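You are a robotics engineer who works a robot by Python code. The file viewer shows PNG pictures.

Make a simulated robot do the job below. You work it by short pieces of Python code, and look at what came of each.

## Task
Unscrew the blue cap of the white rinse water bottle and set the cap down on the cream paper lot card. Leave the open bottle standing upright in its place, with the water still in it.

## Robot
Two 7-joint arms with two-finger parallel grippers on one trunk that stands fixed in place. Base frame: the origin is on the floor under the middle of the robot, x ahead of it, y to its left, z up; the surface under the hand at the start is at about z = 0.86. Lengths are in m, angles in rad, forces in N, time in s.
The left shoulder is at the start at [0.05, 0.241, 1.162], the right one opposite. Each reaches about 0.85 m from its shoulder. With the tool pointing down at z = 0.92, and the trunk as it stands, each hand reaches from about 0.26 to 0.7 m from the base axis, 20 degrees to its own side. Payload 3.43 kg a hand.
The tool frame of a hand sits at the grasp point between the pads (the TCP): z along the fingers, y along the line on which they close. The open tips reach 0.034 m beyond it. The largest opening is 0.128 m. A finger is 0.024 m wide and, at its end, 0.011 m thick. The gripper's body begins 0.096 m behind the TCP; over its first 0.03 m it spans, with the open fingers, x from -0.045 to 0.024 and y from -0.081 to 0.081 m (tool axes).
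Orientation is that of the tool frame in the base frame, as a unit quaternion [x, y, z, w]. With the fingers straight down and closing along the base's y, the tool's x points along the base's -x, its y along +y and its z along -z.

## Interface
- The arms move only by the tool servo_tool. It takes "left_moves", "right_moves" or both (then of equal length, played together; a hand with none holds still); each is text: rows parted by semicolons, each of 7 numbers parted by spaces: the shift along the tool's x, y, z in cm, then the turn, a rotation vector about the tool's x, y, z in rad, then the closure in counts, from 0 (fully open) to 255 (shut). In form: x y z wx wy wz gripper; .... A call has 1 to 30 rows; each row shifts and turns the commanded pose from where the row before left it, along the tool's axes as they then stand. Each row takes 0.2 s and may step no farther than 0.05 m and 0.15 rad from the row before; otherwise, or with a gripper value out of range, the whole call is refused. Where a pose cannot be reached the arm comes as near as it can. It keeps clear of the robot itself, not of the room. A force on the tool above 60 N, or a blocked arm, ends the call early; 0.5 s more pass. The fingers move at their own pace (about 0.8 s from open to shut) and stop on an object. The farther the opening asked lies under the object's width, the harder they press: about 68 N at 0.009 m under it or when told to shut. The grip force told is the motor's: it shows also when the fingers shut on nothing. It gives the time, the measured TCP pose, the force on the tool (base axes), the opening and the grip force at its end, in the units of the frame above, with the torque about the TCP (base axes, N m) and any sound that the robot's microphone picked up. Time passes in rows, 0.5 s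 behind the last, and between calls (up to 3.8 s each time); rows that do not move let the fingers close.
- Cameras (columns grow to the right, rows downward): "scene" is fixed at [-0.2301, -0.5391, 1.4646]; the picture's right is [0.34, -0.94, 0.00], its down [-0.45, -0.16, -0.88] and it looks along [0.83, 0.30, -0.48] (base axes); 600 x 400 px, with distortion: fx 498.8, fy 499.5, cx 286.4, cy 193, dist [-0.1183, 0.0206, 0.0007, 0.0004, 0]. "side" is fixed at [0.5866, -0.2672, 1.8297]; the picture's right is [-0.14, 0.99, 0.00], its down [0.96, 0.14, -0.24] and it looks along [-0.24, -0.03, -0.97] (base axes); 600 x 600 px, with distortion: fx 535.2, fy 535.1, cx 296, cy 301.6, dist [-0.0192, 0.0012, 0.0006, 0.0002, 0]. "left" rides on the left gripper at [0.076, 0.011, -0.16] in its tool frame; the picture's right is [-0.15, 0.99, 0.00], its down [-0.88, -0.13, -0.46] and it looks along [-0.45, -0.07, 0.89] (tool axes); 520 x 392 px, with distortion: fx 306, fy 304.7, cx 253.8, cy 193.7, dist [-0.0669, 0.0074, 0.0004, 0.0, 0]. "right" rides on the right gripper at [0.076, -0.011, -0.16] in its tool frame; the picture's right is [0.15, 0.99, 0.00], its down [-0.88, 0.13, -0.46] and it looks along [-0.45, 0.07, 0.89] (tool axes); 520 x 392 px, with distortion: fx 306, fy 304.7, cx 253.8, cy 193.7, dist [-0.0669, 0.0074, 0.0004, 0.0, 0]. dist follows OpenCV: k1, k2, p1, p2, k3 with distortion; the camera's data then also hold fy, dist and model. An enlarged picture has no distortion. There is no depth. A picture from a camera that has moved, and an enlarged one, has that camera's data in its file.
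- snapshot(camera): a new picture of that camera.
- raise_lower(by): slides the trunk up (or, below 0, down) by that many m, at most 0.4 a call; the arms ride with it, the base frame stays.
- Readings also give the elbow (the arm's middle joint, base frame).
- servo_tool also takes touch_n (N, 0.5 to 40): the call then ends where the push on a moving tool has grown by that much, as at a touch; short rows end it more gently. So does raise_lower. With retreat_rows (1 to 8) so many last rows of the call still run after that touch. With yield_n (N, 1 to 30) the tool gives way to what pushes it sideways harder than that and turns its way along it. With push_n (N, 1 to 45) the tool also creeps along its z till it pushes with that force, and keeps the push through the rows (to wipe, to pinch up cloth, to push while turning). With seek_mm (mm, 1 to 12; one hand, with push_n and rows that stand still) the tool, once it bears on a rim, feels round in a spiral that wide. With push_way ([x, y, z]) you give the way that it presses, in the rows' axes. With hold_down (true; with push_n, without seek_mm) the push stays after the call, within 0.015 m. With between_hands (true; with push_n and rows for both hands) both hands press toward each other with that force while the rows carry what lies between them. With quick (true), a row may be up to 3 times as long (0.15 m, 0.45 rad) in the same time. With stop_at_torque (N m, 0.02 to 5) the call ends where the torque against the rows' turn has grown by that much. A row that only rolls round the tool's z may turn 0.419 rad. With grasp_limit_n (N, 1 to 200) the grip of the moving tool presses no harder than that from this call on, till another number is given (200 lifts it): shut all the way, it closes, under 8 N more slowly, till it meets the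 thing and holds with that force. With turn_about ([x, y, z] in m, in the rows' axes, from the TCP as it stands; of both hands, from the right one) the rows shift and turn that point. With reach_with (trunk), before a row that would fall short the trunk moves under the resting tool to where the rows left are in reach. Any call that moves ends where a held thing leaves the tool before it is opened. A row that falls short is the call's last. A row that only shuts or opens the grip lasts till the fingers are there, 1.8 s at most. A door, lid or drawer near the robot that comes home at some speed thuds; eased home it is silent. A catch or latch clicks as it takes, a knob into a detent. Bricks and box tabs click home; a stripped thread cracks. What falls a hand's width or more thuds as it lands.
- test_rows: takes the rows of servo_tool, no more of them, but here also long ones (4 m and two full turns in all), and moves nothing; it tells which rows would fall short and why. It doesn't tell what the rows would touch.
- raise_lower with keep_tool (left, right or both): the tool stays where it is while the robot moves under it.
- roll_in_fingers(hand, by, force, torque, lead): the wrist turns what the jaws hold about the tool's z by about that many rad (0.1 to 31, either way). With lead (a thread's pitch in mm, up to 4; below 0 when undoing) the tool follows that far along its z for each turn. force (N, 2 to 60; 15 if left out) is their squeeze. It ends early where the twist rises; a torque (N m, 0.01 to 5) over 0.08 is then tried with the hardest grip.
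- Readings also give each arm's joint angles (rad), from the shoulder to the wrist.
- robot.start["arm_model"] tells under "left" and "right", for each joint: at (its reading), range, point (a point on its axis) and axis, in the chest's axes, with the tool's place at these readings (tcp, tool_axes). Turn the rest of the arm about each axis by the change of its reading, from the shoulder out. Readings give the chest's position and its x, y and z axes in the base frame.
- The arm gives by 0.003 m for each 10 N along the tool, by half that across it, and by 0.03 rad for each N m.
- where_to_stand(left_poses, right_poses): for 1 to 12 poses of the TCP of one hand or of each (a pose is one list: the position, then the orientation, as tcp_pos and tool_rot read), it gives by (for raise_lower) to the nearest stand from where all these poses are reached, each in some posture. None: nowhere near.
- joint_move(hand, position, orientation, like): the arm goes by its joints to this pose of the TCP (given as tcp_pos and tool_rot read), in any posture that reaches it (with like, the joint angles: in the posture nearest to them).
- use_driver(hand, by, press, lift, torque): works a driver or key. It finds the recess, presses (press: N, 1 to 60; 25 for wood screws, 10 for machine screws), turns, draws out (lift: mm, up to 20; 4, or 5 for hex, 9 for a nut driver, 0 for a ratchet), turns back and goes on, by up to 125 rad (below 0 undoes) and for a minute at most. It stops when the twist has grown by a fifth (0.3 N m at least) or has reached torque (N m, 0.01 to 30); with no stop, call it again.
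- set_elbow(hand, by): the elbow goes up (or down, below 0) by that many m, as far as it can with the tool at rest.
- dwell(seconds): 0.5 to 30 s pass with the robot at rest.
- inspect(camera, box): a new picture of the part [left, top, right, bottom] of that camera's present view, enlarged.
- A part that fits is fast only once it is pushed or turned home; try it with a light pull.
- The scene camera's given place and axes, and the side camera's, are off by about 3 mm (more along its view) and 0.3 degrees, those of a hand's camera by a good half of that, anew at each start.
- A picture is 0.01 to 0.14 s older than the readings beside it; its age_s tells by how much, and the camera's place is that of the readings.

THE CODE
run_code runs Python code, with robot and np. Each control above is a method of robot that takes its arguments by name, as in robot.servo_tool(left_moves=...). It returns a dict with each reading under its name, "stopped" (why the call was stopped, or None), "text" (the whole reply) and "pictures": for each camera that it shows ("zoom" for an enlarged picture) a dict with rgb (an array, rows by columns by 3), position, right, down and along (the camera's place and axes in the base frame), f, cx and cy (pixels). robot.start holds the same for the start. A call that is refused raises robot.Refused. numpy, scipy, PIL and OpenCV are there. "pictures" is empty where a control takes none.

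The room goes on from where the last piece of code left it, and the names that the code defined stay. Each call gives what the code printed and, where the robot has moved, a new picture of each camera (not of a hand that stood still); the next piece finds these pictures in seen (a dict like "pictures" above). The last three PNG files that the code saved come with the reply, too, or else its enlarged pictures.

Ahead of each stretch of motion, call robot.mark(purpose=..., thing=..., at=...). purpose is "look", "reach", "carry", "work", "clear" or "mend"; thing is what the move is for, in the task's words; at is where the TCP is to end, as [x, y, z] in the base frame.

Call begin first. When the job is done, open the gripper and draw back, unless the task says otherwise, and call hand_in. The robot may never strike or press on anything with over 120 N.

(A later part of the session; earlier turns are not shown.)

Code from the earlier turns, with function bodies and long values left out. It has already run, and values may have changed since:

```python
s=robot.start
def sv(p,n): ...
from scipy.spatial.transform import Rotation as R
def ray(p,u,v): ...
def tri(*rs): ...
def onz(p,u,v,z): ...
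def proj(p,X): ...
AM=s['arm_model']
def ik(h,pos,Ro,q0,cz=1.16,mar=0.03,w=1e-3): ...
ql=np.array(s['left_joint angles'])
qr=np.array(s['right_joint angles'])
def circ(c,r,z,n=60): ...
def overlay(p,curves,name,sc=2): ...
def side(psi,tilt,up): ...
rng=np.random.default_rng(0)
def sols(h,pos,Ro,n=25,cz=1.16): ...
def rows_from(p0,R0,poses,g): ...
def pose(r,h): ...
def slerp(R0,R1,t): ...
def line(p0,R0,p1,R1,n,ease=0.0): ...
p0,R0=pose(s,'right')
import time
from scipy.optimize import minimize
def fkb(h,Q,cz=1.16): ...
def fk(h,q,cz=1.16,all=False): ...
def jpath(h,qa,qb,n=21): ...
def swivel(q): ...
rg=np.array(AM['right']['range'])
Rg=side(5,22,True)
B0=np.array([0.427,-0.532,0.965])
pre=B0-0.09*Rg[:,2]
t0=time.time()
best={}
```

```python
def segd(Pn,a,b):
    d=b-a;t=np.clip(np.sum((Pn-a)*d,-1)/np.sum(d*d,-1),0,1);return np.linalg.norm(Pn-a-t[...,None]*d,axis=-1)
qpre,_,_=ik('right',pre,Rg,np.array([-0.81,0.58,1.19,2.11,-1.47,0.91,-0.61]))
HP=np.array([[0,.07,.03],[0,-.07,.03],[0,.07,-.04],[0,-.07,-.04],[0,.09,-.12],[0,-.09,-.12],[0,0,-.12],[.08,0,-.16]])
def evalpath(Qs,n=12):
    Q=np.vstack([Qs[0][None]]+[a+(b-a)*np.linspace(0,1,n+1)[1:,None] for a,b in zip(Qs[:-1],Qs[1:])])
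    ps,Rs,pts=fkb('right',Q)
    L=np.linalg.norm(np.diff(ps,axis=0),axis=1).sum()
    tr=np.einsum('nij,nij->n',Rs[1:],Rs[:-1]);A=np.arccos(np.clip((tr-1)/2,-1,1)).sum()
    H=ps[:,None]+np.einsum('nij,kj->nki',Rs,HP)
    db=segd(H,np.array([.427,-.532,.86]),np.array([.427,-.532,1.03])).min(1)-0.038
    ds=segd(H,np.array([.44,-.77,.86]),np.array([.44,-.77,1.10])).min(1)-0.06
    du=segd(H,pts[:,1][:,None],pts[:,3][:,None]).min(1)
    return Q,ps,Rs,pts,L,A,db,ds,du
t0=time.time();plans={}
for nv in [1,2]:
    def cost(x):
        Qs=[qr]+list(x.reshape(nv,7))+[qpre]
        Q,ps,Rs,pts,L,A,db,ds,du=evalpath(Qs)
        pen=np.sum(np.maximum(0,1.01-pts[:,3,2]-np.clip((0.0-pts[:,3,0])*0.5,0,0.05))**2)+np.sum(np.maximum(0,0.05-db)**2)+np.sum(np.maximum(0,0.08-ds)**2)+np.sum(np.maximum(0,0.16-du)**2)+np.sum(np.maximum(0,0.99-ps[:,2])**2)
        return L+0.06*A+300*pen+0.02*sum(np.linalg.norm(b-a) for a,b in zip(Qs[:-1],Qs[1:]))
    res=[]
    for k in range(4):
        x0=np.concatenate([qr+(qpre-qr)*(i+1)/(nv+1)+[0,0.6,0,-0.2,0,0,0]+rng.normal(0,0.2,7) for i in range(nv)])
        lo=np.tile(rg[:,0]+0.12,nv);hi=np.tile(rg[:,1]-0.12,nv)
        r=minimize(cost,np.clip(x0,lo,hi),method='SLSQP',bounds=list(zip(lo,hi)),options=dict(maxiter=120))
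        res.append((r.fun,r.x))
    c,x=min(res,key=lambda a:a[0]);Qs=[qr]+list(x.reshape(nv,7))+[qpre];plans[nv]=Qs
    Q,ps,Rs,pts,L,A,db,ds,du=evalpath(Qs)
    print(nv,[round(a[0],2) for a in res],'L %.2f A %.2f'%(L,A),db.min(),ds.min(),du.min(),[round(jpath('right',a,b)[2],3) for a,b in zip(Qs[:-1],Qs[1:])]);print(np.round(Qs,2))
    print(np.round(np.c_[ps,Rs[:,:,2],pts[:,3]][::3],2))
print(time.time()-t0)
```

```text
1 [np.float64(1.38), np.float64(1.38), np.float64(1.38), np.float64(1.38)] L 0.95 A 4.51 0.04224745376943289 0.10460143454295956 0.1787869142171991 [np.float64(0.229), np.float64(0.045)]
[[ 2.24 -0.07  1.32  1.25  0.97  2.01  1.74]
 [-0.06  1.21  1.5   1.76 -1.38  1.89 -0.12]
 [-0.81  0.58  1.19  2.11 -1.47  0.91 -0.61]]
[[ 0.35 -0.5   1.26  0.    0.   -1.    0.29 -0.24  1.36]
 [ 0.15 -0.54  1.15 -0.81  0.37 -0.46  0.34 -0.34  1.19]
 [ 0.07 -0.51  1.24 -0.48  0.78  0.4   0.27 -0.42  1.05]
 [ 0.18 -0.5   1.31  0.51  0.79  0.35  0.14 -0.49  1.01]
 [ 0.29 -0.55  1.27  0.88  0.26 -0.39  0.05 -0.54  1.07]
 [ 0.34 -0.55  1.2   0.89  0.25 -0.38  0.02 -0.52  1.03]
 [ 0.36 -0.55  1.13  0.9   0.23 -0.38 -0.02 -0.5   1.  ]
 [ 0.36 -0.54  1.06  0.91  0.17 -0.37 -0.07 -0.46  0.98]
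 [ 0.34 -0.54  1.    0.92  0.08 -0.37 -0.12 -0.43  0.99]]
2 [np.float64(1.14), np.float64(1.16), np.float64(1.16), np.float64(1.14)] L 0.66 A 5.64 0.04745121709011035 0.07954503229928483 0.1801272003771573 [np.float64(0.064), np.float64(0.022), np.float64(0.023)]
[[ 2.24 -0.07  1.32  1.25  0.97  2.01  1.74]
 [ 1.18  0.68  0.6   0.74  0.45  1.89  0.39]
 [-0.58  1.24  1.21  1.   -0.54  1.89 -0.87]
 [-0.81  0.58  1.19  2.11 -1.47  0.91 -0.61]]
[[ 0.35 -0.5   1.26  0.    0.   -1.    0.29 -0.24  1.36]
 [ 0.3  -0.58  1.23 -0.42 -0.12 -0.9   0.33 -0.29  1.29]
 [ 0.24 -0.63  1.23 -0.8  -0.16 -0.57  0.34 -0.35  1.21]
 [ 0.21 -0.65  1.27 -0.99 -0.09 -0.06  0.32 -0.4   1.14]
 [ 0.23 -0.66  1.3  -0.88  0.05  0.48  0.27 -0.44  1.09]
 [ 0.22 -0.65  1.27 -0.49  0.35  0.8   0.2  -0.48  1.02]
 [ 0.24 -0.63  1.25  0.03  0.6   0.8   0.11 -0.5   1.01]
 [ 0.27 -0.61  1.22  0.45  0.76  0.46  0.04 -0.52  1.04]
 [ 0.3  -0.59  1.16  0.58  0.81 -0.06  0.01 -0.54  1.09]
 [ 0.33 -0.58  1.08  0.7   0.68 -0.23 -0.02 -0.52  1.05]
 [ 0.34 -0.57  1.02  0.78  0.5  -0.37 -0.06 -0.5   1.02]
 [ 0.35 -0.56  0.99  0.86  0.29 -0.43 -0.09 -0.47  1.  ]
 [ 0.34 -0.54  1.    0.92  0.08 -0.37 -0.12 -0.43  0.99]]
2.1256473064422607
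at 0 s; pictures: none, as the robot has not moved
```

```python
t0=time.time();plans={}
for up in [False,True]:
  Rt=side(5,24,up);pr=B0-0.09*Rt[:,2]
  for nv in [1,2]:
    qe,_,_=ik('right',pr,Rt,np.array([-0.81,0.58,1.19,2.11,1.67,-0.91,2.53 if up else -0.61]))
    def cost(x):
        Qs=[qr]+list(x.reshape(nv,7))+[qe]
        Q,ps,Rs,pts,L,A,db,ds,du=evalpath(Qs)
        pen=np.sum(np.maximum(0,1.0-pts[:,3,2]-np.clip((0.0-pts[:,3,0])*0.5,0,0.05))**2)+np.sum(np.maximum(0,0.05-db)**2)+np.sum(np.maximum(0,0.08-ds)**2)+np.sum(np.maximum(0,0.16-du)**2)+np.sum(np.maximum(0,0.99-ps[:,2])**2)
        return L+0.1*A+300*pen+0.02*sum(np.linalg.norm(b-a) for a,b in zip(Qs[:-1],Qs[1:]))
    res=[]
    for k in range(6):
        x0=np.concatenate([qr+(qe-qr)*(i+1)/(nv+1)+[0,0.6,0,-0.2,0,0,0]+rng.normal(0,0.4,7) for i in range(nv)])
        lo=np.tile(rg[:,0]+0.12,nv);hi=np.tile(rg[:,1]-0.12,nv)
        r=minimize(cost,np.clip(x0,lo,hi),method='SLSQP',bounds=list(zip(lo,hi)),options=dict(maxiter=120))
        res.append((r.fun,r.x))
    c,x=min(res,key=lambda a:a[0]);Qs=[qr]+list(x.reshape(nv,7))+[qe];plans[up,nv]=Qs
    Q,ps,Rs,pts,L,A,db,ds,du=evalpath(Qs)
    print(up,nv,[round(float(a[0]),2) for a in res],'L %.2f A %.2f db %.3f ds %.3f du %.3f'%(L,A,db.min(),ds.min(),du.min()),[round(float(jpath('right',a,b)[2]),3) for a,b in zip(Qs[:-1],Qs[1:])]);print(np.round(Qs,2))
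    print(np.round(np.c_[ps,Rs[:,:,2],pts[:,3]][::3],2))
print(time.time()-t0)
```

```text
False 1 [1.81, 1.81, 1.81, 1.81, 1.81, 1.81] L 1.03 A 5.46 db 0.033 ds 0.085 du 0.181 [0.193, 0.139]
[[ 2.24 -0.07  1.32  1.25  0.97  2.01  1.74]
 [-0.1   1.18  0.06  2.04  2.05  1.89  0.04]
 [-0.83  0.62  1.21  2.12  1.65 -0.93 -0.56]]
[[ 0.35 -0.5   1.26  0.    0.   -1.    0.29 -0.24  1.36]
 [ 0.26 -0.61  1.13 -0.29 -0.08 -0.95  0.35 -0.33  1.2 ]
 [ 0.15 -0.67  1.15 -0.66 -0.39 -0.64  0.28 -0.41  1.05]
 [ 0.18 -0.67  1.25 -0.71 -0.7   0.07  0.16 -0.48  1.  ]
 [ 0.32 -0.62  1.21 -0.08 -0.81  0.58  0.06 -0.53  1.04]
 [ 0.4  -0.6   1.24  0.38 -0.61  0.7   0.03 -0.51  1.01]
 [ 0.45 -0.56  1.22  0.75 -0.28  0.59 -0.02 -0.49  0.99]
 [ 0.44 -0.53  1.13  0.98 -0.02  0.19 -0.07 -0.47  0.98]
 [ 0.35 -0.54  1.    0.91  0.08 -0.41 -0.12 -0.44  0.99]]
False 2 [1.7, 1.53, 1.6, 1.53, 1.53, 1.53] L 0.75 A 5.40 db 0.033 ds 0.092 du 0.181 [0.045, 0.053, 0.141]
[[ 2.24 -0.07  1.32  1.25  0.97  2.01  1.74]
 [ 1.17  0.41  0.21  1.48  1.49  1.89  0.61]
 [-0.01  1.23 -0.01  1.97  2.05  1.89  0.32]
 [-0.83  0.62  1.21  2.12  1.65 -0.93 -0.56]]
[[ 0.35 -0.5   1.26  0.    0.   -1.    0.29 -0.24  1.36]
 [ 0.32 -0.56  1.23 -0.14 -0.15 -0.98  0.33 -0.27  1.29]
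 [ 0.29 -0.6   1.22 -0.33 -0.36 -0.87  0.35 -0.31  1.22]
 [ 0.28 -0.62  1.24 -0.51 -0.57 -0.64  0.34 -0.34  1.14]
 [ 0.31 -0.62  1.26 -0.6  -0.75 -0.29  0.32 -0.37  1.07]
 [ 0.28 -0.65  1.24 -0.64 -0.76 -0.05  0.26 -0.42  1.02]
 [ 0.27 -0.66  1.24 -0.58 -0.78  0.21  0.18 -0.47  1.  ]
 [ 0.29 -0.65  1.25 -0.4  -0.79  0.46  0.11 -0.51  1.01]
 [ 0.33 -0.62  1.23 -0.1  -0.78  0.62  0.07 -0.53  1.06]
 [ 0.42 -0.6   1.25  0.38 -0.59  0.71  0.04 -0.52  1.02]
 [ 0.46 -0.56  1.22  0.76 -0.28  0.59 -0.01 -0.5   0.99]
 [ 0.45 -0.53  1.13  0.98 -0.02  0.19 -0.06 -0.47  0.98]
 [ 0.35 -0.54  1.    0.91  0.08 -0.41 -0.12 -0.44  0.99]]
True 1 [1.71, 1.71, 1.71, 1.71, 1.71, 1.71] L 0.94 A 5.24 db 0.033 ds 0.079 du 0.182 [0.198, 0.134]
[[ 2.24 -0.07  1.32  1.25  0.97  2.01  1.74]
 [-0.11  1.19 -0.15  1.93  1.96  1.89  2.04]
 [-0.83  0.62  1.21  2.12  1.65 -0.93  2.58]]
[[ 0.35 -0.5   1.26  0.    0.   -1.    0.29 -0.24  1.36]
 [ 0.26 -0.61  1.15 -0.34 -0.13 -0.93  0.35 -0.33  1.2 ]
 [ 0.17 -0.67  1.18 -0.72 -0.44 -0.54  0.28 -0.41  1.05]
 [ 0.22 -0.66  1.25 -0.68 -0.69  0.23  0.16 -0.48  1.  ]
 [ 0.35 -0.61  1.16  0.04 -0.75  0.66  0.06 -0.53  1.04]
 [ 0.44 -0.59  1.18  0.49 -0.58  0.65  0.03 -0.51  1.01]
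 [ 0.47 -0.55  1.16  0.82 -0.27  0.51 -0.02 -0.49  0.99]
 [ 0.45 -0.53  1.1   0.99 -0.02  0.14 -0.07 -0.47  0.98]
 [ 0.35 -0.54  1.    0.91  0.08 -0.41 -0.12 -0.44  0.99]]
True 2 [1.71, 1.54, 1.4, 1.4, 1.4, 1.44] L 0.68 A 4.80 db 0.032 ds 0.080 du 0.182 [0.035, 0.059, 0.146]
[[ 2.24 -0.07  1.32  1.25  0.97  2.01  1.74]
 [ 1.35  0.13  0.34  1.64  1.52  1.89  1.47]
 [ 0.07  1.31 -0.27  1.81  2.    1.89  2.25]
 [-0.83  0.62  1.21  2.12  1.65 -0.93  2.58]]
[[ 0.35 -0.5   1.26  0.    0.   -1.    0.29 -0.24  1.36]
 [ 0.34 -0.54  1.24 -0.06 -0.14 -0.99  0.33 -0.25  1.3 ]
 [ 0.32 -0.57  1.23 -0.15 -0.34 -0.93  0.35 -0.26  1.24]
 [ 0.32 -0.58  1.24 -0.23 -0.57 -0.79  0.36 -0.28  1.18]
 [ 0.34 -0.57  1.26 -0.26 -0.78 -0.57  0.35 -0.29  1.11]
 [ 0.31 -0.62  1.24 -0.47 -0.84 -0.27  0.3  -0.37  1.03]
 [ 0.3  -0.64  1.24 -0.52 -0.84  0.13  0.22 -0.45  1.  ]
 [ 0.33 -0.64  1.24 -0.36 -0.79  0.51  0.13 -0.5   1.02]
 [ 0.36 -0.63  1.21 -0.02 -0.68  0.74  0.08 -0.54  1.08]
 [ 0.46 -0.6   1.2   0.48 -0.55  0.68  0.05 -0.52  1.03]
 [ 0.49 -0.56  1.17  0.82 -0.26  0.51  0.   -0.5   1.  ]
 [ 0.46 -0.53  1.1   0.99 -0.01  0.14 -0.06 -0.47  0.98]
 [ 0.35 -0.54  1.    0.91  0.08 -0.41 -0.12 -0.44  0.99]]
7.4534523487091064
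at 0 s; pictures: none, as the robot has not moved
```

```python
def samp(a,b,n): return a+(b-a)*np.linspace(0,1,n)[:,None]
def spheres(h,q,cz,spin=False):
    p,Rm,pts=fk(h,q,cz,all=True);z=Rm[:,2]
    S=[np.c_[samp(pts[1],pts[3],5),np.full(5,0.062)],np.c_[samp(pts[3],pts[5],5),np.full(5,0.055)],np.c_[samp(pts[5],p-0.15*z,3),np.full(3,0.055)]]
    if spin:
        a=np.linspace(0,2*np.pi,12,endpoint=False);c=np.stack([0.075*np.cos(a),0.075*np.sin(a),np.full(12,-0.135)],1)
        S.append(np.c_[p+c@Rm.T,np.full(12,0.04)])
    else: S.append(np.c_[p+np.array([[0,.06,-.135],[0,-.06,-.135]])@Rm.T,np.full(2,0.045)])
    return np.vstack(S)
def clear(qr_,ql_,cz):
    a=spheres('right',qr_,cz);b=spheres('left',ql_,cz,True)
    return (np.linalg.norm(a[:,None,:3]-b[None,:,:3],axis=2)-a[:,3:]-b[:,3]).min(1)
rgl=np.array(AM['left']['range'])
out={}
for cz in [1.16,1.22]:
  for bt in [0.001,10,20,30]:
    def parts(x):
        pr_,Rr=fk('right',x[:7],cz);pl_,Rl=fk('left',x[7:14],cz);return pr_,Rr,pl_,Rl,-Rl[:,2]
    def eq(x):
        pr_,Rr,pl_,Rl,a=parts(x);return np.r_[pr_+0.121*a-pl_,Rr[:,1]@a]
    def ine(x):
        pr_,Rr,pl_,Rl,a=parts(x)
        return np.r_[clear(x[:7],x[7:14],cz)-x[14],np.sin(np.radians(max(bt,1)))**2-a[0]**2-a[1]**2,pr_[2]-0.99,-Rr[:,2]@a-np.sin(np.radians(15)),np.sin(np.radians(30))+Rr[:,2]@a]
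    lo=np.r_[rg[:,0]+0.12,rgl[:,0]+0.12,-1];hi=np.r_[rg[:,1]-0.12,rgl[:,1]-0.12,1];lo[1]=lo[8]=-0.26
    r=minimize(lambda x:-x[14],np.r_[2.3,-0.1,2.3,2.2,2.0,1.6,0.4,ql,0],method='SLSQP',bounds=list(zip(lo,hi)),constraints=[dict(type='eq',fun=eq),dict(type='ineq',fun=ine)],options=dict(maxiter=80))
    pr_,Rr,pl_,Rl,a=parts(r.x);out[cz,bt]=r.x
    print(cz,bt,r.success,'clear %.3f'%r.x[14],np.round(r.x[:14],2),'R',np.round(pr_,3),np.round(Rr[:,2],2),'axis',np.round(a,2))
```

```text
1.16 0.001 True clear -0.042 [ 2.7  -0.26  2.45  2.39  1.21  1.86  0.3   2.49 -0.26 -1.57  0.99  2.47
 -1.81  1.35] R [ 0.299 -0.142  1.131] [ 0.1   0.93 -0.34] axis [0.   0.02 1.  ]
1.16 10 True clear 0.043 [ 2.85 -0.26  2.45  2.39  1.38  1.65  0.55  2.38 -0.26 -1.57  0.79  2.41
 -1.8   0.91] R [ 0.354 -0.168  1.143] [ 0.38  0.83 -0.42] axis [0.04 0.17 0.98]
1.16 20 True clear 0.133 [ 2.85  0.58  2.45  2.39  1.29  0.84 -0.    2.08 -0.26 -1.61  1.18  2.15
 -1.26  1.57] R [ 0.36  -0.274  0.99 ] [ 0.57  0.64 -0.52] axis [0.01 0.34 0.94]
1.16 30 True clear 0.135 [ 2.84  0.35  2.45  2.39  1.01  0.89  0.52  1.86 -0.26 -1.47  1.01  2.21
 -1.45  1.04] R [ 0.317 -0.268  0.991] [ 0.33  0.65 -0.69] axis [0.31 0.37 0.88]
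1.22 0.001 True clear -0.042 [ 2.7  -0.26  2.45  2.39  1.21  1.86  0.3   2.49 -0.26 -1.57  0.99  2.47
 -1.81  1.35] R [ 0.299 -0.142  1.191] [ 0.1   0.93 -0.34] axis [0.   0.02 1.  ]
1.22 10 True clear 0.043 [ 2.85 -0.26  2.45  2.39  1.38  1.65  0.55  2.38 -0.26 -1.57  0.79  2.41
 -1.8   0.91] R [ 0.354 -0.168  1.203] [ 0.38  0.83 -0.42] axis [0.04 0.17 0.98]
1.22 20 True clear 0.135 [ 2.85  0.59  2.45  2.39  1.06  0.81  0.24  2.1  -0.26 -1.7   1.17  2.36
 -1.26  1.61] R [ 0.325 -0.26   1.035] [ 0.42  0.7  -0.57] axis [0.15 0.31 0.94]
1.22 30 True clear 0.135 [ 2.84  0.47  2.45  2.37  0.95  0.87  0.46  1.92 -0.25 -1.53  1.09  2.23
 -1.4   1.15] R [ 0.311 -0.264  1.041] [ 0.32  0.7  -0.64] axis [0.26 0.34 0.9 ]
at 0 s; pictures: none, as the robot has not moved
```

```python
pl0,Rl0=pose(s,'left')
def tiltR(deg,az):
    d=np.array([np.cos(np.radians(az)),np.sin(np.radians(az)),0]);return R.from_rotvec(np.cross([0,0,1],d)*np.radians(deg)).as_matrix()
def Rz(a): return R.from_rotvec([0,0,a]).as_matrix()
def trial(psi0,tilt,W,psi1,bt,az,gz=0.965):
    G=np.array([0.427,-0.532,gz]);Rg=side(psi0,tilt,False);pre=G-0.09*Rg[:,2];T=tiltR(bt,az);Rw=T@side(psi1,tilt,False);W=np.array(W)
    rp=[(pre,Rg),(G,Rg),(G+[0,0,0.05],Rg),(W,Rw),(W,Rw),(W,Rw)]
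    a=T[:,2];L=W+a*(1.06-gz+0.021)
    lp=[(pl0,Rl0)]*4+[(L+0.04*a,T@Rl0),(L,T@Rl0)]
    return robot.test_rows(right_moves=rows_from(p0,R0,rp,0),left_moves=rows_from(pl0,Rl0,lp,0))['text']
t0=time.time()
for W,psi1,bt,az in [((0.30,-0.17,1.03),70,0,90),((0.32,-0.19,1.02),65,8,80),((0.33,-0.21,1.02),60,10,80),((0.33,-0.23,1.02),60,15,80),((0.35,-0.25,1.01),55,18,85),((0.36,-0.274,1.01),50,20,88),((0.38,-0.27,1.01),70,20,88),((0.40,-0.27,1.01),90,22,90)]:
    print(W,psi1,bt,az,trial(-10,22,W,psi1,bt,az),round(time.time()-t0))
```

```text
(0.3, -0.17, 1.03) 70 0 90 left hand would fall short: row 5, 6 (row 5: the arm would meet the robot's body; short by 0.041 m and 0.0 rad; no clear posture reaches the last pose from here; it does with the tool turned by [-0.262, 0.0, 0.0] rad about the base axes; with reach_with the robot looks for a place from which the rows are in reach) 0
(0.32, -0.19, 1.02) 65 8 80 left hand would fall short: row 5, 6 (row 5: the arm would meet the other arm; short by 0.016 m and 0.017 rad; another posture of the arm reaches the last pose; with reach_with the robot looks for a place from which the rows are in reach) 0
(0.33, -0.21, 1.02) 60 10 80 left hand would fall short: row 5, 6 (row 5: the arm would meet the robot's body; short by 0.005 m and 0.0 rad; another posture of the arm reaches the last pose; with reach_with the robot looks for a place from which the rows are in reach) 0
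(0.33, -0.23, 1.02) 60 15 80 every row is in reach 1
(0.35, -0.25, 1.01) 55 18 85 every row is in reach 1
(0.36, -0.274, 1.01) 50 20 88 left hand would fall short: row 5, 6 (row 5: the arm would meet the other arm; short by 0.05 m and 0.087 rad; another posture of the arm reaches the last pose; with reach_with the robot looks for a place from which the rows are in reach) 1
(0.38, -0.27, 1.01) 70 20 88 left hand would fall short: row 5, 6 (row 5: the arm would meet the other arm; short by 0.041 m and 0.07 rad; another posture of the arm reaches the last pose; with reach_with the robot looks for a place from which the rows are in reach) 1
(0.4, -0.27, 1.01) 90 22 90 left hand would fall short: row 5, 6 (row 5: the arm would meet the other arm; short by 0.107 m and 0.209 rad; another posture of the arm reaches the last pose; with reach_with the robot looks for a place from which the rows are in reach) 1
at 0 s; pictures: scene, side
```

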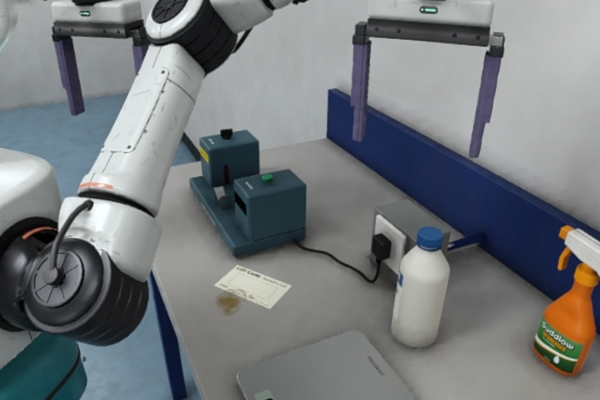

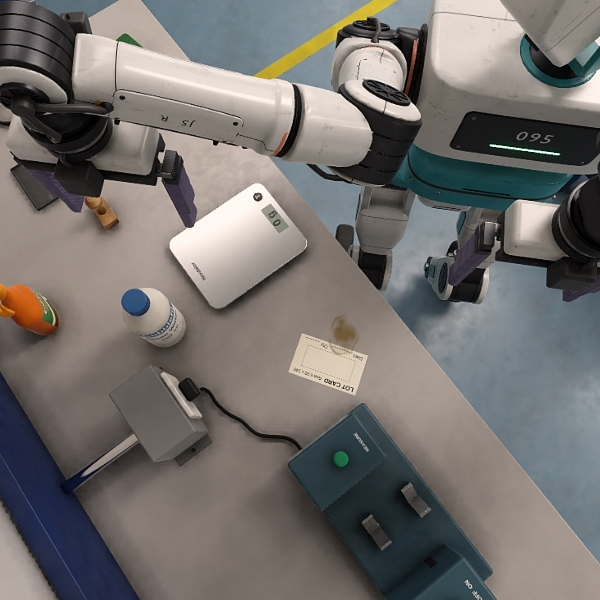

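```python
def trial(psi0,tilt,W,psi1,bt,az,gz=0.965,roll=True):
    G=np.array([0.427,-0.532,gz]);Rg=side(psi0,tilt,False);pre=G-0.09*Rg[:,2];T=tiltR(bt,az);Rw=T@side(psi1,tilt,False);W=np.array(W)
    rp=[(pre,Rg),(G,Rg),(G+[0,0,0.05],Rg),(W,Rw),(W,Rw),(W,Rw)]
    a=T[:,2];L=W+a*(1.06-gz+0.021)
    lp=[(pl0,Rl0)]*4+[(L+0.035*a,T@Rl0),(L,T@Rl0)]
    if roll:
        for an in [2,4,2,0,-1.3]: lp.append((L,T@Rl0@Rz(an)));rp.append((W,Rw))
    return robot.test_rows(right_moves=rows_from(p0,R0,rp,0),left_moves=rows_from(pl0,Rl0,lp,120))['text']
def code(t):
    if t.startswith('every'): return 'ok '
    return ('R' if 'right hand' in t else 'L')+('o' if 'other arm' in t else 'b' if 'body' in t else 'j')+t.split('row ')[1][0]
t0=time.time()
for bt,ys in [(0,[-0.08,-0.11,-0.13]),(8,[-0.13,-0.16,-0.19])]:
  for z in [1.0,1.04]:
    for x in [0.31,0.34,0.37]:
        print(bt,z,x,' | '.join(' '.join(code(trial(-10,22,(x,y,z),ps,bt,85)) for ps in [50,60,70]) for y in ys),round(time.time()-t0))
```

```text
0 1.0 0.31 Rj4 Ro1 Ro7 | Ro1 Ro1 Ro9 | Ro1 Ro1 Ro1 14
0 1.0 0.34 Ro1 Ro8 Ro5 | Ro1 Ro7 Ro5 | Ro1 Ro1 Lo5 30
0 1.0 0.37 Ro1 Ro1 Ro1 | Ro9 Ro5 Ro5 | Ro8 Ro5 Ro5 52
0 1.04 0.31 Rj4 Ro1 Ro1 | Ro1 Ro1 Ro1 | Ro1 Ro1 Ro7 66
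0 1.04 0.34 Ro1 Ro1 Ro1 | Ro1 Ro9 Ro1 | Ro1 Ro8 Lo5 83
0 1.04 0.37 Ro1 Ro1 Ro1 | Ro1 Ro1 Ro1 | Rb5 Ro5 Ro5 98
8 1.0 0.31 Rj4 Ro1 Ro1 | Ro1 Ro1 Ro5 | Ro1 Ro8 Lo5 110
8 1.0 0.34 Ro1 Ro1 Ro1 | Ro1 Ro7 Lo1 | Ro8 Lo5 Lo5 125
8 1.0 0.37 Ro1 Rj4 Rb4 | Ro1 Lo1 Lo1 | Ro7 Lb1 Lo5 135
8 1.04 0.31 Ro1 Ro1 Ro1 | Ro1 Ro1 Ro1 | Ro1 Ro9 Lo5 150
8 1.04 0.34 Ro1 Ro1 Rb4 | Ro1 Ro1 Lo1 | Rb5 Rb5 Lo5 161
8 1.04 0.37 Ro1 Rj4 Rb4 | Ro1 ok  ok  | Rb5 Lb5 Lb5 174
at 0 s; pictures: scene, side
```

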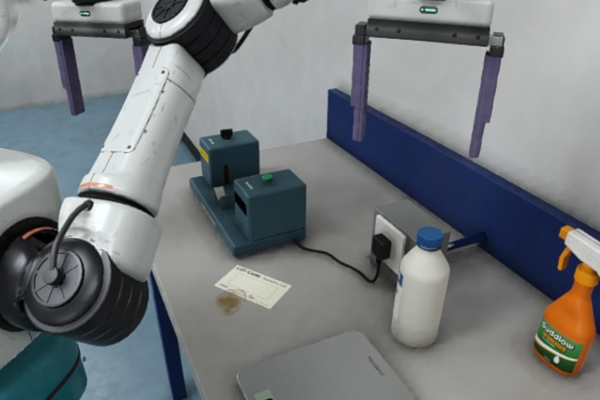

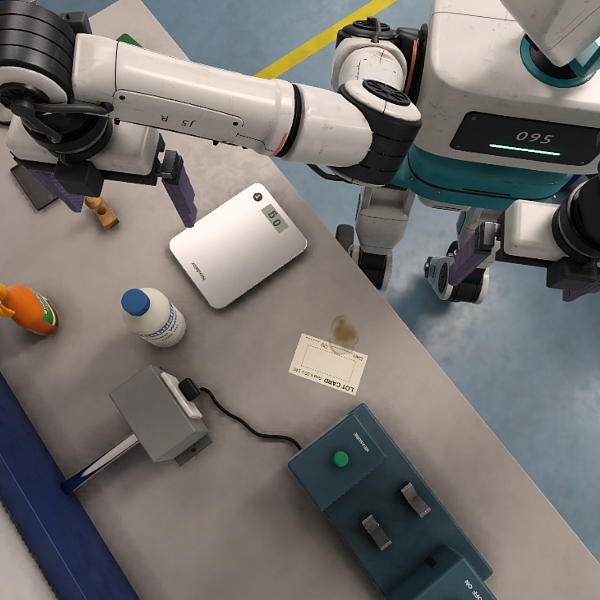

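```python
t0=time.time();plans={}
def optim(qe,x0,nv,ez=1.0):
    def cost(x):
        Qs=[qr]+list(x.reshape(nv,7))+[qe]
        Q,ps,Rs,pts,L,A,db,ds,du=evalpath(Qs,10)
        E=pts[:,3];off=np.maximum(0,(E[:,1]-E[:,0]+0.463)/1.414)
        pen=np.sum(np.maximum(0,ez-E[:,2]-np.clip(off-0.04,0,0.08))**2)+np.sum(np.maximum(0,0.04-db)**2)+np.sum(np.maximum(0,0.07-ds)**2)+np.sum(np.maximum(0,0.16-du)**2)+np.sum(np.maximum(0,0.99-ps[:,2])**2)
        return L+0.15*A+400*pen+0.02*sum(np.linalg.norm(b-a) for a,b in zip(Qs[:-1],Qs[1:]))
    lo=rg[:,0]+0.1;lo[1]=-0.2;lo=np.tile(lo,nv);hi=np.tile(rg[:,1]-0.1,nv)
    r=minimize(cost,np.clip(x0,lo,hi),method='SLSQP',bounds=list(zip(lo,hi)),options=dict(maxiter=150))
    return r.fun,[qr]+list(r.x.reshape(nv,7))+[qe]
def show(Qs):
    Q,ps,Rs,pts,L,A,db,ds,du=evalpath(Qs)
    print('L %.2f A %.2f db %.3f ds %.3f du %.3f'%(L,A,db.min(),ds.min(),du.min()),[round(float(jpath('right',a,b)[2]),3) for a,b in zip(Qs[:-1],Qs[1:])]);print(np.round(Qs,2))
    print(np.round(np.c_[ps,Rs[:,:,2],pts[:,3]][::3],2))
for up in [False,True]:
  Rt=side(0,24,up);pr=B0-0.10*Rt[:,2]
  qe,_,_=ik('right',pr,Rt,np.array([-0.7,0.55,1.19,2.11,1.6,-1.0,2.53 if up else -0.61]))
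  for nv in [1,2]:
    res=[]
    for k in range(8):
        v=[[2.2,-0.1,1.5,2.2,0.3,-0.6,1.5],[0.3,0.7,1.3,2.0,1.0,-1.8,2.2 if up else 0]]
        x0=np.concatenate(v) if nv==2 else np.array([1.2,0.3,1.4,2.1,0.3,-1.6,1.2])
        res.append(optim(qe,x0+rng.normal(0,0.25,7*nv),nv))
    print(up,nv,[round(float(a[0]),2) for a in res]);plans[up,nv]=min(res,key=lambda a:a[0])[1];show(plans[up,nv])
print(time.time()-t0)
```

```text
False 1 [2.01, 2.46, 2.46, 2.46, 2.02, 2.01, 2.46, 2.46]
L 1.01 A 5.26 db 0.033 ds 0.110 du 0.180 [0.252, 0.129]
[[ 2.24 -0.07  1.32  1.25  0.97  2.01  1.74]
 [-0.54  1.36 -0.1   1.8   1.47  1.91  0.21]
 [-0.74  0.52  1.22  2.23  1.48 -1.   -0.42]]
[[ 0.35 -0.5   1.26  0.    0.   -1.    0.29 -0.24  1.36]
 [ 0.22 -0.61  1.14 -0.54 -0.06 -0.84  0.34 -0.34  1.17]
 [ 0.12 -0.64  1.2  -0.95 -0.2  -0.22  0.24 -0.44  1.02]
 [ 0.21 -0.6   1.27 -0.7  -0.27  0.66  0.09 -0.51  1.  ]
 [ 0.34 -0.53  1.15  0.28 -0.18  0.94  0.03 -0.54  1.1 ]
 [ 0.43 -0.53  1.15  0.63 -0.2   0.75 -0.   -0.53  1.05]
 [ 0.47 -0.52  1.13  0.88 -0.12  0.45 -0.04 -0.5   1.01]
 [ 0.44 -0.53  1.08  1.   -0.03  0.06 -0.08 -0.46  0.98]
 [ 0.34 -0.53  1.01  0.91  0.   -0.41 -0.12 -0.41  0.97]]
False 2 [1.91, 2.1, 1.71, 1.7, 1.71, 2.1, 1.74, 2.1]
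L 0.75 A 5.33 db 0.035 ds 0.069 du 0.181 [0.103, 0.016, 0.078]
[[ 2.24 -0.07  1.32  1.25  0.97  2.01  1.74]
 [ 0.6   0.91 -0.21  1.41  1.62  1.91  0.6 ]
 [-0.61  1.15  0.38  1.99  1.68  1.38  0.26]
 [-0.74  0.52  1.22  2.23  1.48 -1.   -0.42]]
[[ 0.35 -0.5   1.26  0.    0.   -1.    0.29 -0.24  1.36]
 [ 0.29 -0.59  1.21 -0.29 -0.18 -0.94  0.34 -0.31  1.25]
 [ 0.23 -0.65  1.22 -0.65 -0.41 -0.64  0.33 -0.38  1.14]
 [ 0.25 -0.66  1.26 -0.82 -0.57 -0.05  0.27 -0.43  1.05]
 [ 0.33 -0.64  1.24 -0.55 -0.61  0.57  0.18 -0.48  1.01]
 [ 0.33 -0.65  1.22 -0.36 -0.61  0.7   0.12 -0.5   1.  ]
 [ 0.33 -0.64  1.22 -0.14 -0.59  0.8   0.07 -0.51  1.  ]
 [ 0.35 -0.62  1.22  0.12 -0.52  0.84  0.03 -0.52  1.02]
 [ 0.38 -0.58  1.21  0.38 -0.42  0.82 -0.   -0.53  1.05]
 [ 0.43 -0.56  1.2   0.69 -0.28  0.67 -0.03 -0.51  1.02]
 [ 0.44 -0.54  1.16  0.91 -0.12  0.4  -0.06 -0.48  1.  ]
 [ 0.42 -0.53  1.09  1.   -0.03  0.03 -0.09 -0.45  0.98]
 [ 0.34 -0.53  1.01  0.91  0.   -0.41 -0.12 -0.41  0.97]]
True 1 [2.14, 2.27, 2.27, 2.82, 2.27, 2.44, 2.27, 2.27]
L 1.15 A 5.03 db 0.032 ds 0.061 du 0.182 [0.154, 0.058]
[[ 2.24 -0.07  1.32  1.25  0.97  2.01  1.74]
 [-0.38  1.3   1.73  1.05  0.79 -1.91  2.67]
 [-0.74  0.52  1.22  2.23  1.48 -1.    2.72]]
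[[ 0.35 -0.5   1.26  0.    0.   -1.    0.29 -0.24  1.36]
 [ 0.28 -0.79  1.07 -0.48 -0.66 -0.59  0.34 -0.34  1.17]
 [ 0.18 -0.96  1.08 -0.17 -0.98  0.13  0.24 -0.44  1.02]
 [ 0.19 -0.97  1.12  0.6  -0.8  -0.01  0.09 -0.51  1.01]
 [ 0.17 -0.83  1.1   0.49 -0.26 -0.83  0.02 -0.55  1.1 ]
 [ 0.21 -0.82  1.07  0.54 -0.38 -0.75 -0.01 -0.53  1.05]
 [ 0.26 -0.77  1.04  0.66 -0.36 -0.66 -0.04 -0.5   1.01]
 [ 0.31 -0.66  1.01  0.8  -0.21 -0.55 -0.08 -0.46  0.98]
 [ 0.34 -0.53  1.01  0.91  0.   -0.41 -0.12 -0.41  0.97]]
True 2 [1.94, 1.6, 1.6, 1.77, 1.77, 1.94, 1.74, 1.77]
L 0.73 A 4.78 db 0.035 ds 0.069 du 0.182 [0.069, 0.018, 0.069]
[[ 2.24 -0.07  1.32  1.25  0.97  2.01  1.74]
 [ 0.85  0.9  -0.2   1.31  2.15  1.91  1.87]
 [-0.66  1.08  0.48  1.96  1.82  1.13  2.31]
 [-0.74  0.52  1.22  2.23  1.48 -1.    2.72]]
[[ 0.35 -0.5   1.26  0.    0.   -1.    0.29 -0.24  1.36]
 [ 0.32 -0.6   1.22 -0.12 -0.21 -0.97  0.33 -0.31  1.27]
 [ 0.29 -0.67  1.22 -0.37 -0.49 -0.79  0.33 -0.38  1.17]
 [ 0.3  -0.71  1.24 -0.56 -0.73 -0.39  0.28 -0.43  1.09]
 [ 0.35 -0.73  1.21 -0.51 -0.86  0.06  0.21 -0.48  1.05]
 [ 0.35 -0.74  1.19 -0.35 -0.88  0.32  0.15 -0.49  1.01]
 [ 0.35 -0.72  1.19 -0.11 -0.83  0.54  0.09 -0.5   1.  ]
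 [ 0.37 -0.68  1.19  0.21 -0.71  0.67  0.03 -0.51  1.01]
 [ 0.41 -0.62  1.17  0.54 -0.51  0.67 -0.02 -0.52  1.04]
 [ 0.44 -0.58  1.17  0.78 -0.31  0.54 -0.05 -0.5   1.02]
 [ 0.44 -0.55  1.14  0.94 -0.13  0.31 -0.07 -0.47  1.  ]
 [ 0.41 -0.53  1.08  1.   -0.02 -0.02 -0.1  -0.44  0.98]
 [ 0.34 -0.53  1.01  0.91  0.   -0.41 -0.12 -0.41  0.97]]
10.55538010597229
at 0 s; pictures: none, as the robot has not moved
```

```python
for W,ps,bt in [((0.37,-0.08,1.0),60,0),((0.34,-0.11,1.04),60,0),((0.34,-0.13,1.04),60,8),((0.34,-0.16,1.04),70,8)]:
    print(W,ps,bt,trial(-10,22,W,ps,bt,85))
    last=None
    for q in sorted(sols('right',np.array(W),tiltR(bt,85)@side(ps,22,False),n=60),key=swivel):
        if q[5]>0 and (q[4]>0 or q[2]>0.5 and q[1]<1.57): print('  ',np.round(q,2),np.round(fk('right',q,all=True)[2][3],3),round(swivel(q)))
```

```text
(0.37, -0.08, 1.0) 60 0 left hand would fall short: row 11 (row 11: the arm would meet the other arm; short by 0.0 m and 0.646 rad; another posture of the arm reaches the last pose; with reach_with the robot looks for a place from which the rows are in reach)
right hand would fall short: row 4, 5, 6, 7, 8, 9, 10, 11 (row 4: joint 4 at its end (1 is at the shoulder); short by 0.217 m and 0.576 rad; the last pose is in reach with the trunk moved by 0.05 m; with reach_with the robot looks for a place from which the rows are in reach)
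(0.34, -0.11, 1.04) 60 0 left hand would fall short: row 9 (row 9: the arm would meet the other arm; short by 0.0 m and 0.803 rad; the last pose is in reach with the trunk moved by 0.05 m; with reach_with the robot looks for a place from which the rows are in reach)
right hand would fall short: row 4, 5, 6, 7, 8, 9, 10, 11 (row 4: joint 4 at its end (1 is at the shoulder); short by 0.218 m and 0.611 rad; the last pose is in reach with the trunk moved by -0.2 m; with reach_with the robot looks for a place from which the rows are in reach)
(0.34, -0.13, 1.04) 60 8 left hand would fall short: row 11 (row 11: the arm would meet the other arm; short by 0.0 m and 0.925 rad; another posture of the arm reaches the last pose; with reach_with the robot looks for a place from which the rows are in reach)
right hand would fall short: row 4, 5, 6, 7, 8, 9, 10, 11 (row 4: joint 4 at its end (1 is at the shoulder); short by 0.202 m and 0.593 rad; the last pose is in reach with the trunk moved by -0.15 m; with reach_with the robot looks for a place from which the rows are in reach)
(0.34, -0.16, 1.04) 70 8 left hand would fall short: row 11 (row 11: the arm would meet the other arm; short by 0.001 m and 0.593 rad; the last pose is in reach with the trunk moved by 0.05 m; with reach_with the robot looks for a place from which the rows are in reach)
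   [ 2.57 -0.18  2.54  2.46  1.47  1.52  0.2 ] [ 0.229 -0.197  1.412] -154
   [ 2.57 -0.18  2.54  2.46  1.47  1.52  0.2 ] [ 0.229 -0.197  1.412] -154
   [ 2.57 -0.18  2.54  2.46  1.47  1.52  0.2 ] [ 0.229 -0.197  1.412] -154
   [ 2.57 -0.18  2.54  2.46  1.47  1.52  0.2 ] [ 0.229 -0.197  1.412] -154
   [ 2.57 -0.18  2.54  2.46  1.47  1.52  0.2 ] [ 0.229 -0.197  1.412] -154
   [ 2.57 -0.18  2.54  2.46  1.47  1.52  0.2 ] [ 0.229 -0.197  1.412] -154
   [ 0.01  2.12 -0.28  2.46  0.21  0.39  1.25] [ 0.068 -0.509  1.318] 125
   [-0.18  2.53 -0.32  2.46  1.    0.66  0.52] [ 0.113 -0.425  1.405] 151
   [-0.18  2.53 -0.32  2.46  1.01  0.67  0.52] [ 0.114 -0.423  1.406] 152
   [-0.18  2.54 -0.32  2.46  1.01  0.67  0.51] [ 0.114 -0.423  1.406] 152
at 0 s; pictures: scene, side
```

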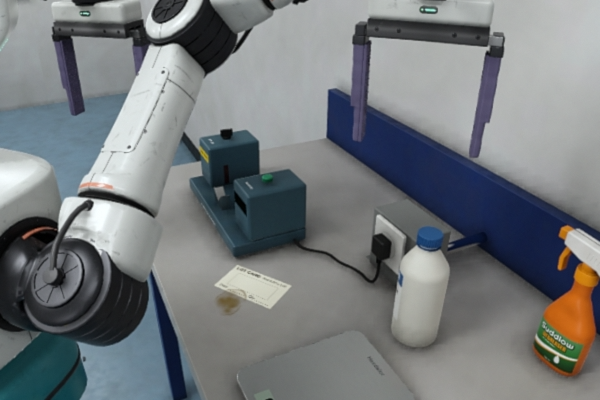

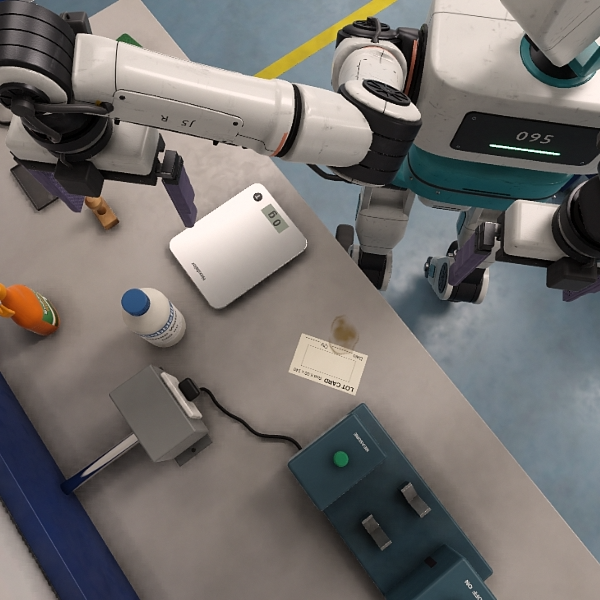

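```python
import re
def carry_path(G,psi0,tilt,W,psi1,bt,az,n):
    out=[]
    for t in np.arange(1,n+1)/n:
        p=G+(W-G)*t;p[0]+=0.012*np.sin(np.pi*t);p[2]=G[2]+(W[2]-G[2])*(1-(1-t)**3)
        out.append((p,tiltR(bt*t*t,az)@side(psi0+(psi1-psi0)*(1-(1-t)**1.3),tilt,False)))
    return out
def trial(psi0,tilt,W,psi1,bt,az,gz=0.965,roll=True):
    G=np.array([0.427,-0.532,gz]);Rg=side(psi0,tilt,False);pre=G-0.09*Rg[:,2];T=tiltR(bt,az);W=np.array(W)
    rp=[(pre,Rg),(G,Rg)]+carry_path(G,psi0,tilt,W,psi1,bt,az,4)
    a=T[:,2];L=W+a*(1.06-gz+0.021)
    lp=[(pl0,Rl0)]*6+[(L+0.035*a,T@Rl0),(L,T@Rl0)]
    if roll:
        for an in [-1.2,1.4,4]: lp.append((L,T@Rl0@Rz(an)))
    rp+=[rp[-1]]*(len(lp)-len(rp))
    return robot.test_rows(right_moves=rows_from(p0,R0,rp,0),left_moves=rows_from(pl0,Rl0,lp,120))['text']
def code(t):
    if t.startswith('every'): return '  ok   '
    o=''
    for l in t.split('\n'):
        o+=l[0].upper()+('o' if 'other arm' in l else 'b' if 'body' in l else 'j')+re.search(r'row (\d+)',l).group(1)
    return o.ljust(7)
t0=time.time()
for bt,ys in [(12,[-0.17,-0.19,-0.21]),(16,[-0.19,-0.21,-0.23])]:
  for z in [1.02,1.06]:
    for x in [0.34,0.37]:
        print(bt,z,x,' | '.join(' '.join(code(trial(0,22,(x,y,z),ps,bt,80)) for ps in [48,56,64]) for y in ys),round(time.time()-t0))
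```

```text
12 1.02 0.34 Rj5     Rj6     Rj6     | Rj6     Rj6       ok    | Rj6     Rj6     Lo9     4
12 1.02 0.37 Rj6     Rj6       ok    | Rj6       ok      ok    | Lo9Rj6    ok      ok    7
12 1.06 0.34 Rj5     Rj6       ok    | Rj6     Rj6       ok    | Lb7Rj6  Lb7Rj6  Lb7     11
12 1.06 0.37 Rj6     Rj6       ok    | Rj6       ok      ok    | Lb7Rj6  Lb7     Lb7     18
16 1.02 0.34 Rj6     Rj6       ok    | Rj6     Rj6       ok    | Rj6     Rj6       ok    22
16 1.02 0.37 Rj6       ok      ok    | Rj6       ok      ok    | Rj6       ok      ok    24
16 1.06 0.34 Rj6     Rj6       ok    | Rj6     Rj6       ok    | Rj6       ok      ok    27
16 1.06 0.37 Rj6       ok      ok    | Rj6       ok      ok    | Lb7Rj6  Lb7     Lb7     31
at 0 s; pictures: scene, side
```

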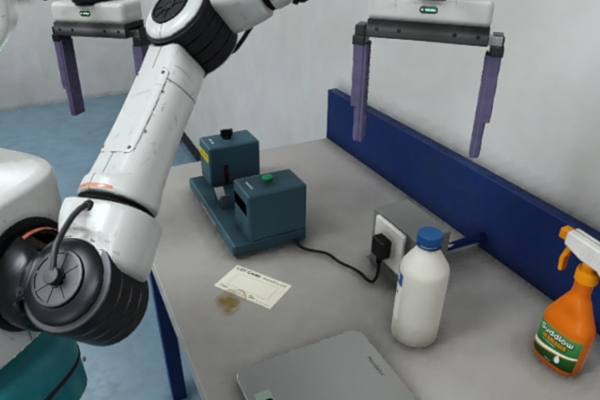

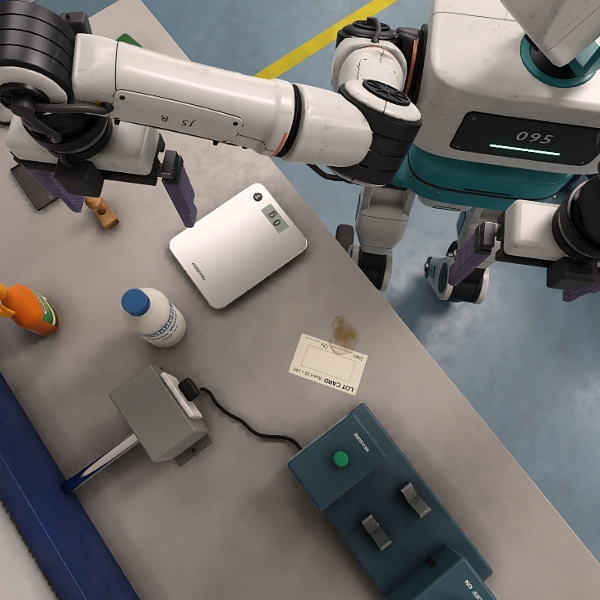

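```python
def rep(r,hs=('right','left')):
    print('stopped:',r['stopped'],'clock',r.get('clock'))
    for h in hs:
        print(h,*[f"{k}={r.get(h+'_'+k)}" for k in ['tcp_pos','tool_rot','ft_force','moment','grip_width','grip_force','joint angles','elbow']])
    known=('stopped','text','clock','pictures','chest axes')
    print({k:v for k,v in r.items() if k not in known and not k.startswith(('left_','right_'))})
PSI0,TILT=-5,22
G=np.array([0.427,-0.532,0.965]);Rg=side(PSI0,TILT,False);pre=G-0.085*Rg[:,2]
rows=rows_from(p0,R0,line(p0,R0,pre,Rg,12,0.7),0)
t=robot.test_rows(right_moves=rows)['text'];print(t, trial(PSI0,TILT,(0.37,-0.195,1.03),63,13,80))
if t.startswith('every'):
    robot.mark(purpose='reach',thing='white rinse water bottle',at=G.tolist())
    r=robot.servo_tool(right_moves=rows);rep(r)
```

```text
every row is in reach every row is in reach
stopped: None clock 2.9
right tcp_pos=[0.3474, -0.5254, 0.9976] tool_rot=[0.035, 0.829, -0.026, 0.557] ft_force=[0.6, 0.5, -0.3] moment=[0.01, -0.02, 0.0] grip_width=0.1279 grip_force=0.0 joint angles=[2.328, 0.476, 2.016, 2.29, 2.082, 1.621, 0.342] elbow=[0.2505, -0.3994, 1.3399]
left tcp_pos=[0.3712, -0.0327, 1.2351] tool_rot=[0.0, 1.0, 0.0, 0.0] ft_force=[0.1, 0.2, -0.7] moment=[0.01, -0.01, 0.01] grip_width=0.1279 grip_force=0.1 joint angles=[2.234, 0.04, -1.417, 1.222, 2.169, -1.925, 1.344] elbow=[0.2952, 0.2343, 1.3539]
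{"right joints allow a turn about the tool's z of": [2.793, -3.665], 'trunk travel left (down, up)': [-0.333, 0.068], 'chest position': [-0.0004, -0.0002, 1.1602]}
at 3 s; pictures: scene, right, side
```

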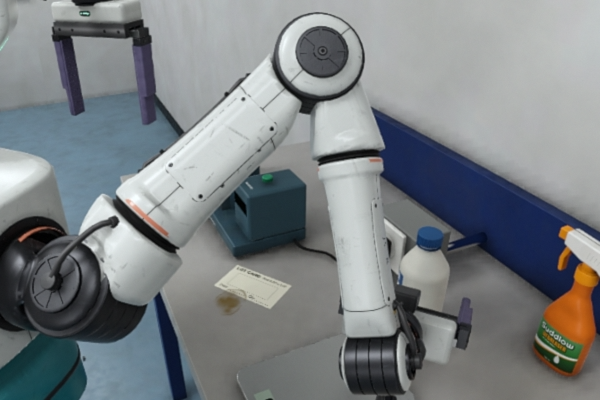

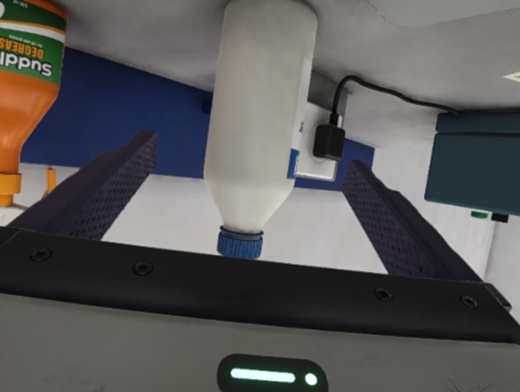

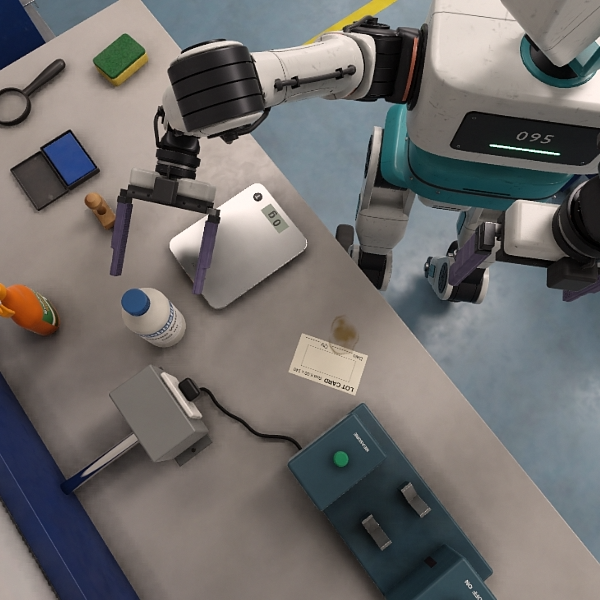

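```python
pR1=seen['right']
za=robot.inspect(camera='right',box=[195,205,290,277])['pictures']['zoom']
c=(0.427,-0.532)
cur=[circ(c,0.0188,1.060),circ(c,0.0188,1.044),circ(c,0.038,0.995),circ(c,0.038,0.93),circ(c,0.038,0.867)]
pr_,Rr=pose(r,'right')
tips=pr_+np.array([[x,y,0.034] for x in np.linspace(-.012,.012,5) for y in (-.064,.064)])@Rr.T
overlay(pR1,cur+[tips],'z0.png');overlay(za,cur,'z1.png')
```

```text
at 3 s; pictures: z0.png, z1.png
```

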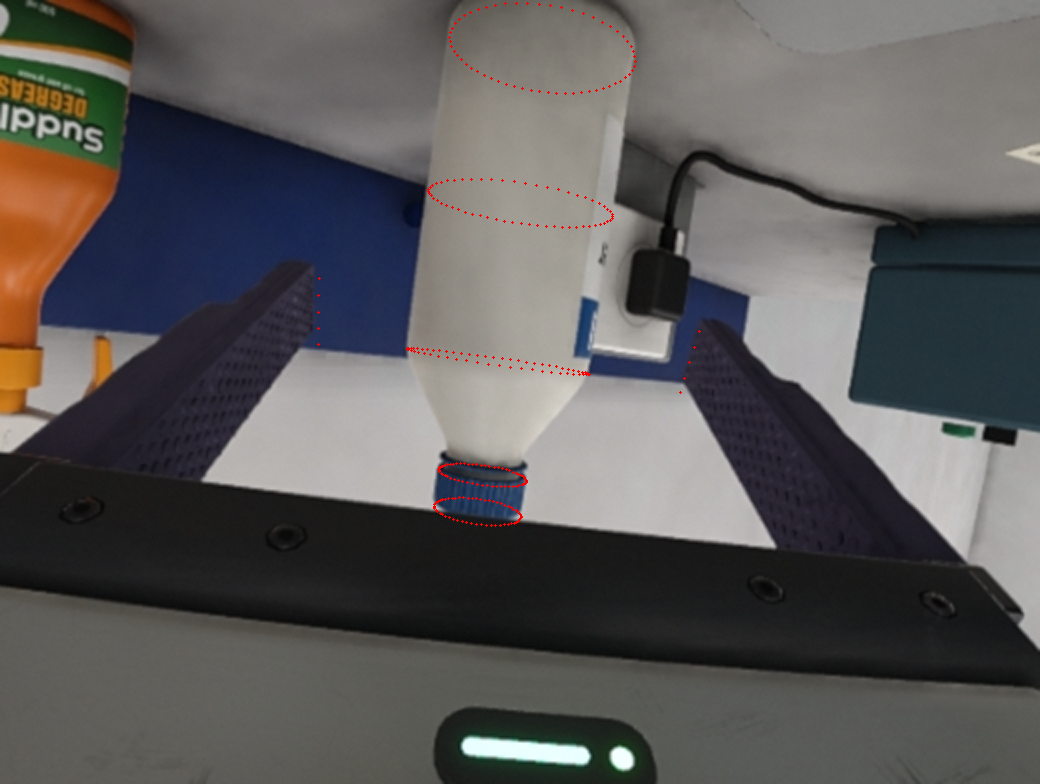

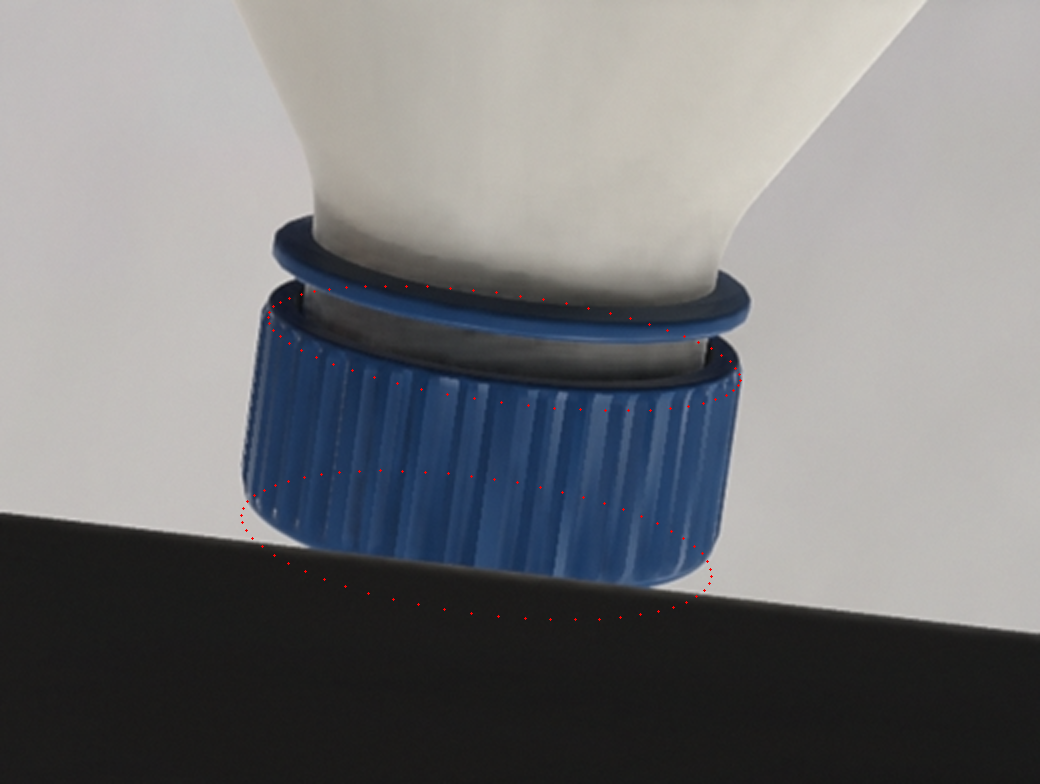

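```python
pr_,Rr=pose(r,'right')
path=line(pr_,Rr,G,Rg,5,0.8)+[(G,Rg)]
robot.mark(purpose='reach',thing='white rinse water bottle',at=G.tolist())
r=robot.servo_tool(right_moves=rows_from(pr_,Rr,path,[0,10,25,40,55,255]),grasp_limit_n=48);rep(r,['right']);rG=r
```

```text
stopped: None clock 6.0
right tcp_pos=[0.4292, -0.5326, 0.963] tool_rot=[0.034, 0.828, -0.021, 0.559] ft_force=[-0.2, -0.2, 0.1] moment=[-0.09, -0.09, 0.03] grip_width=0.075 grip_force=40.8 joint angles=[2.246, 0.469, 2.276, 2.107, 2.262, 1.426, 0.387] elbow=[0.2665, -0.3954, 1.3181]
{"right joints allow a turn about the tool's z of": [2.967, -4.014], 'trunk travel left (down, up)': [-0.333, 0.068], 'chest position': [-0.0003, -0.0006, 1.1602]}
at 6 s; pictures: scene, right, side
```

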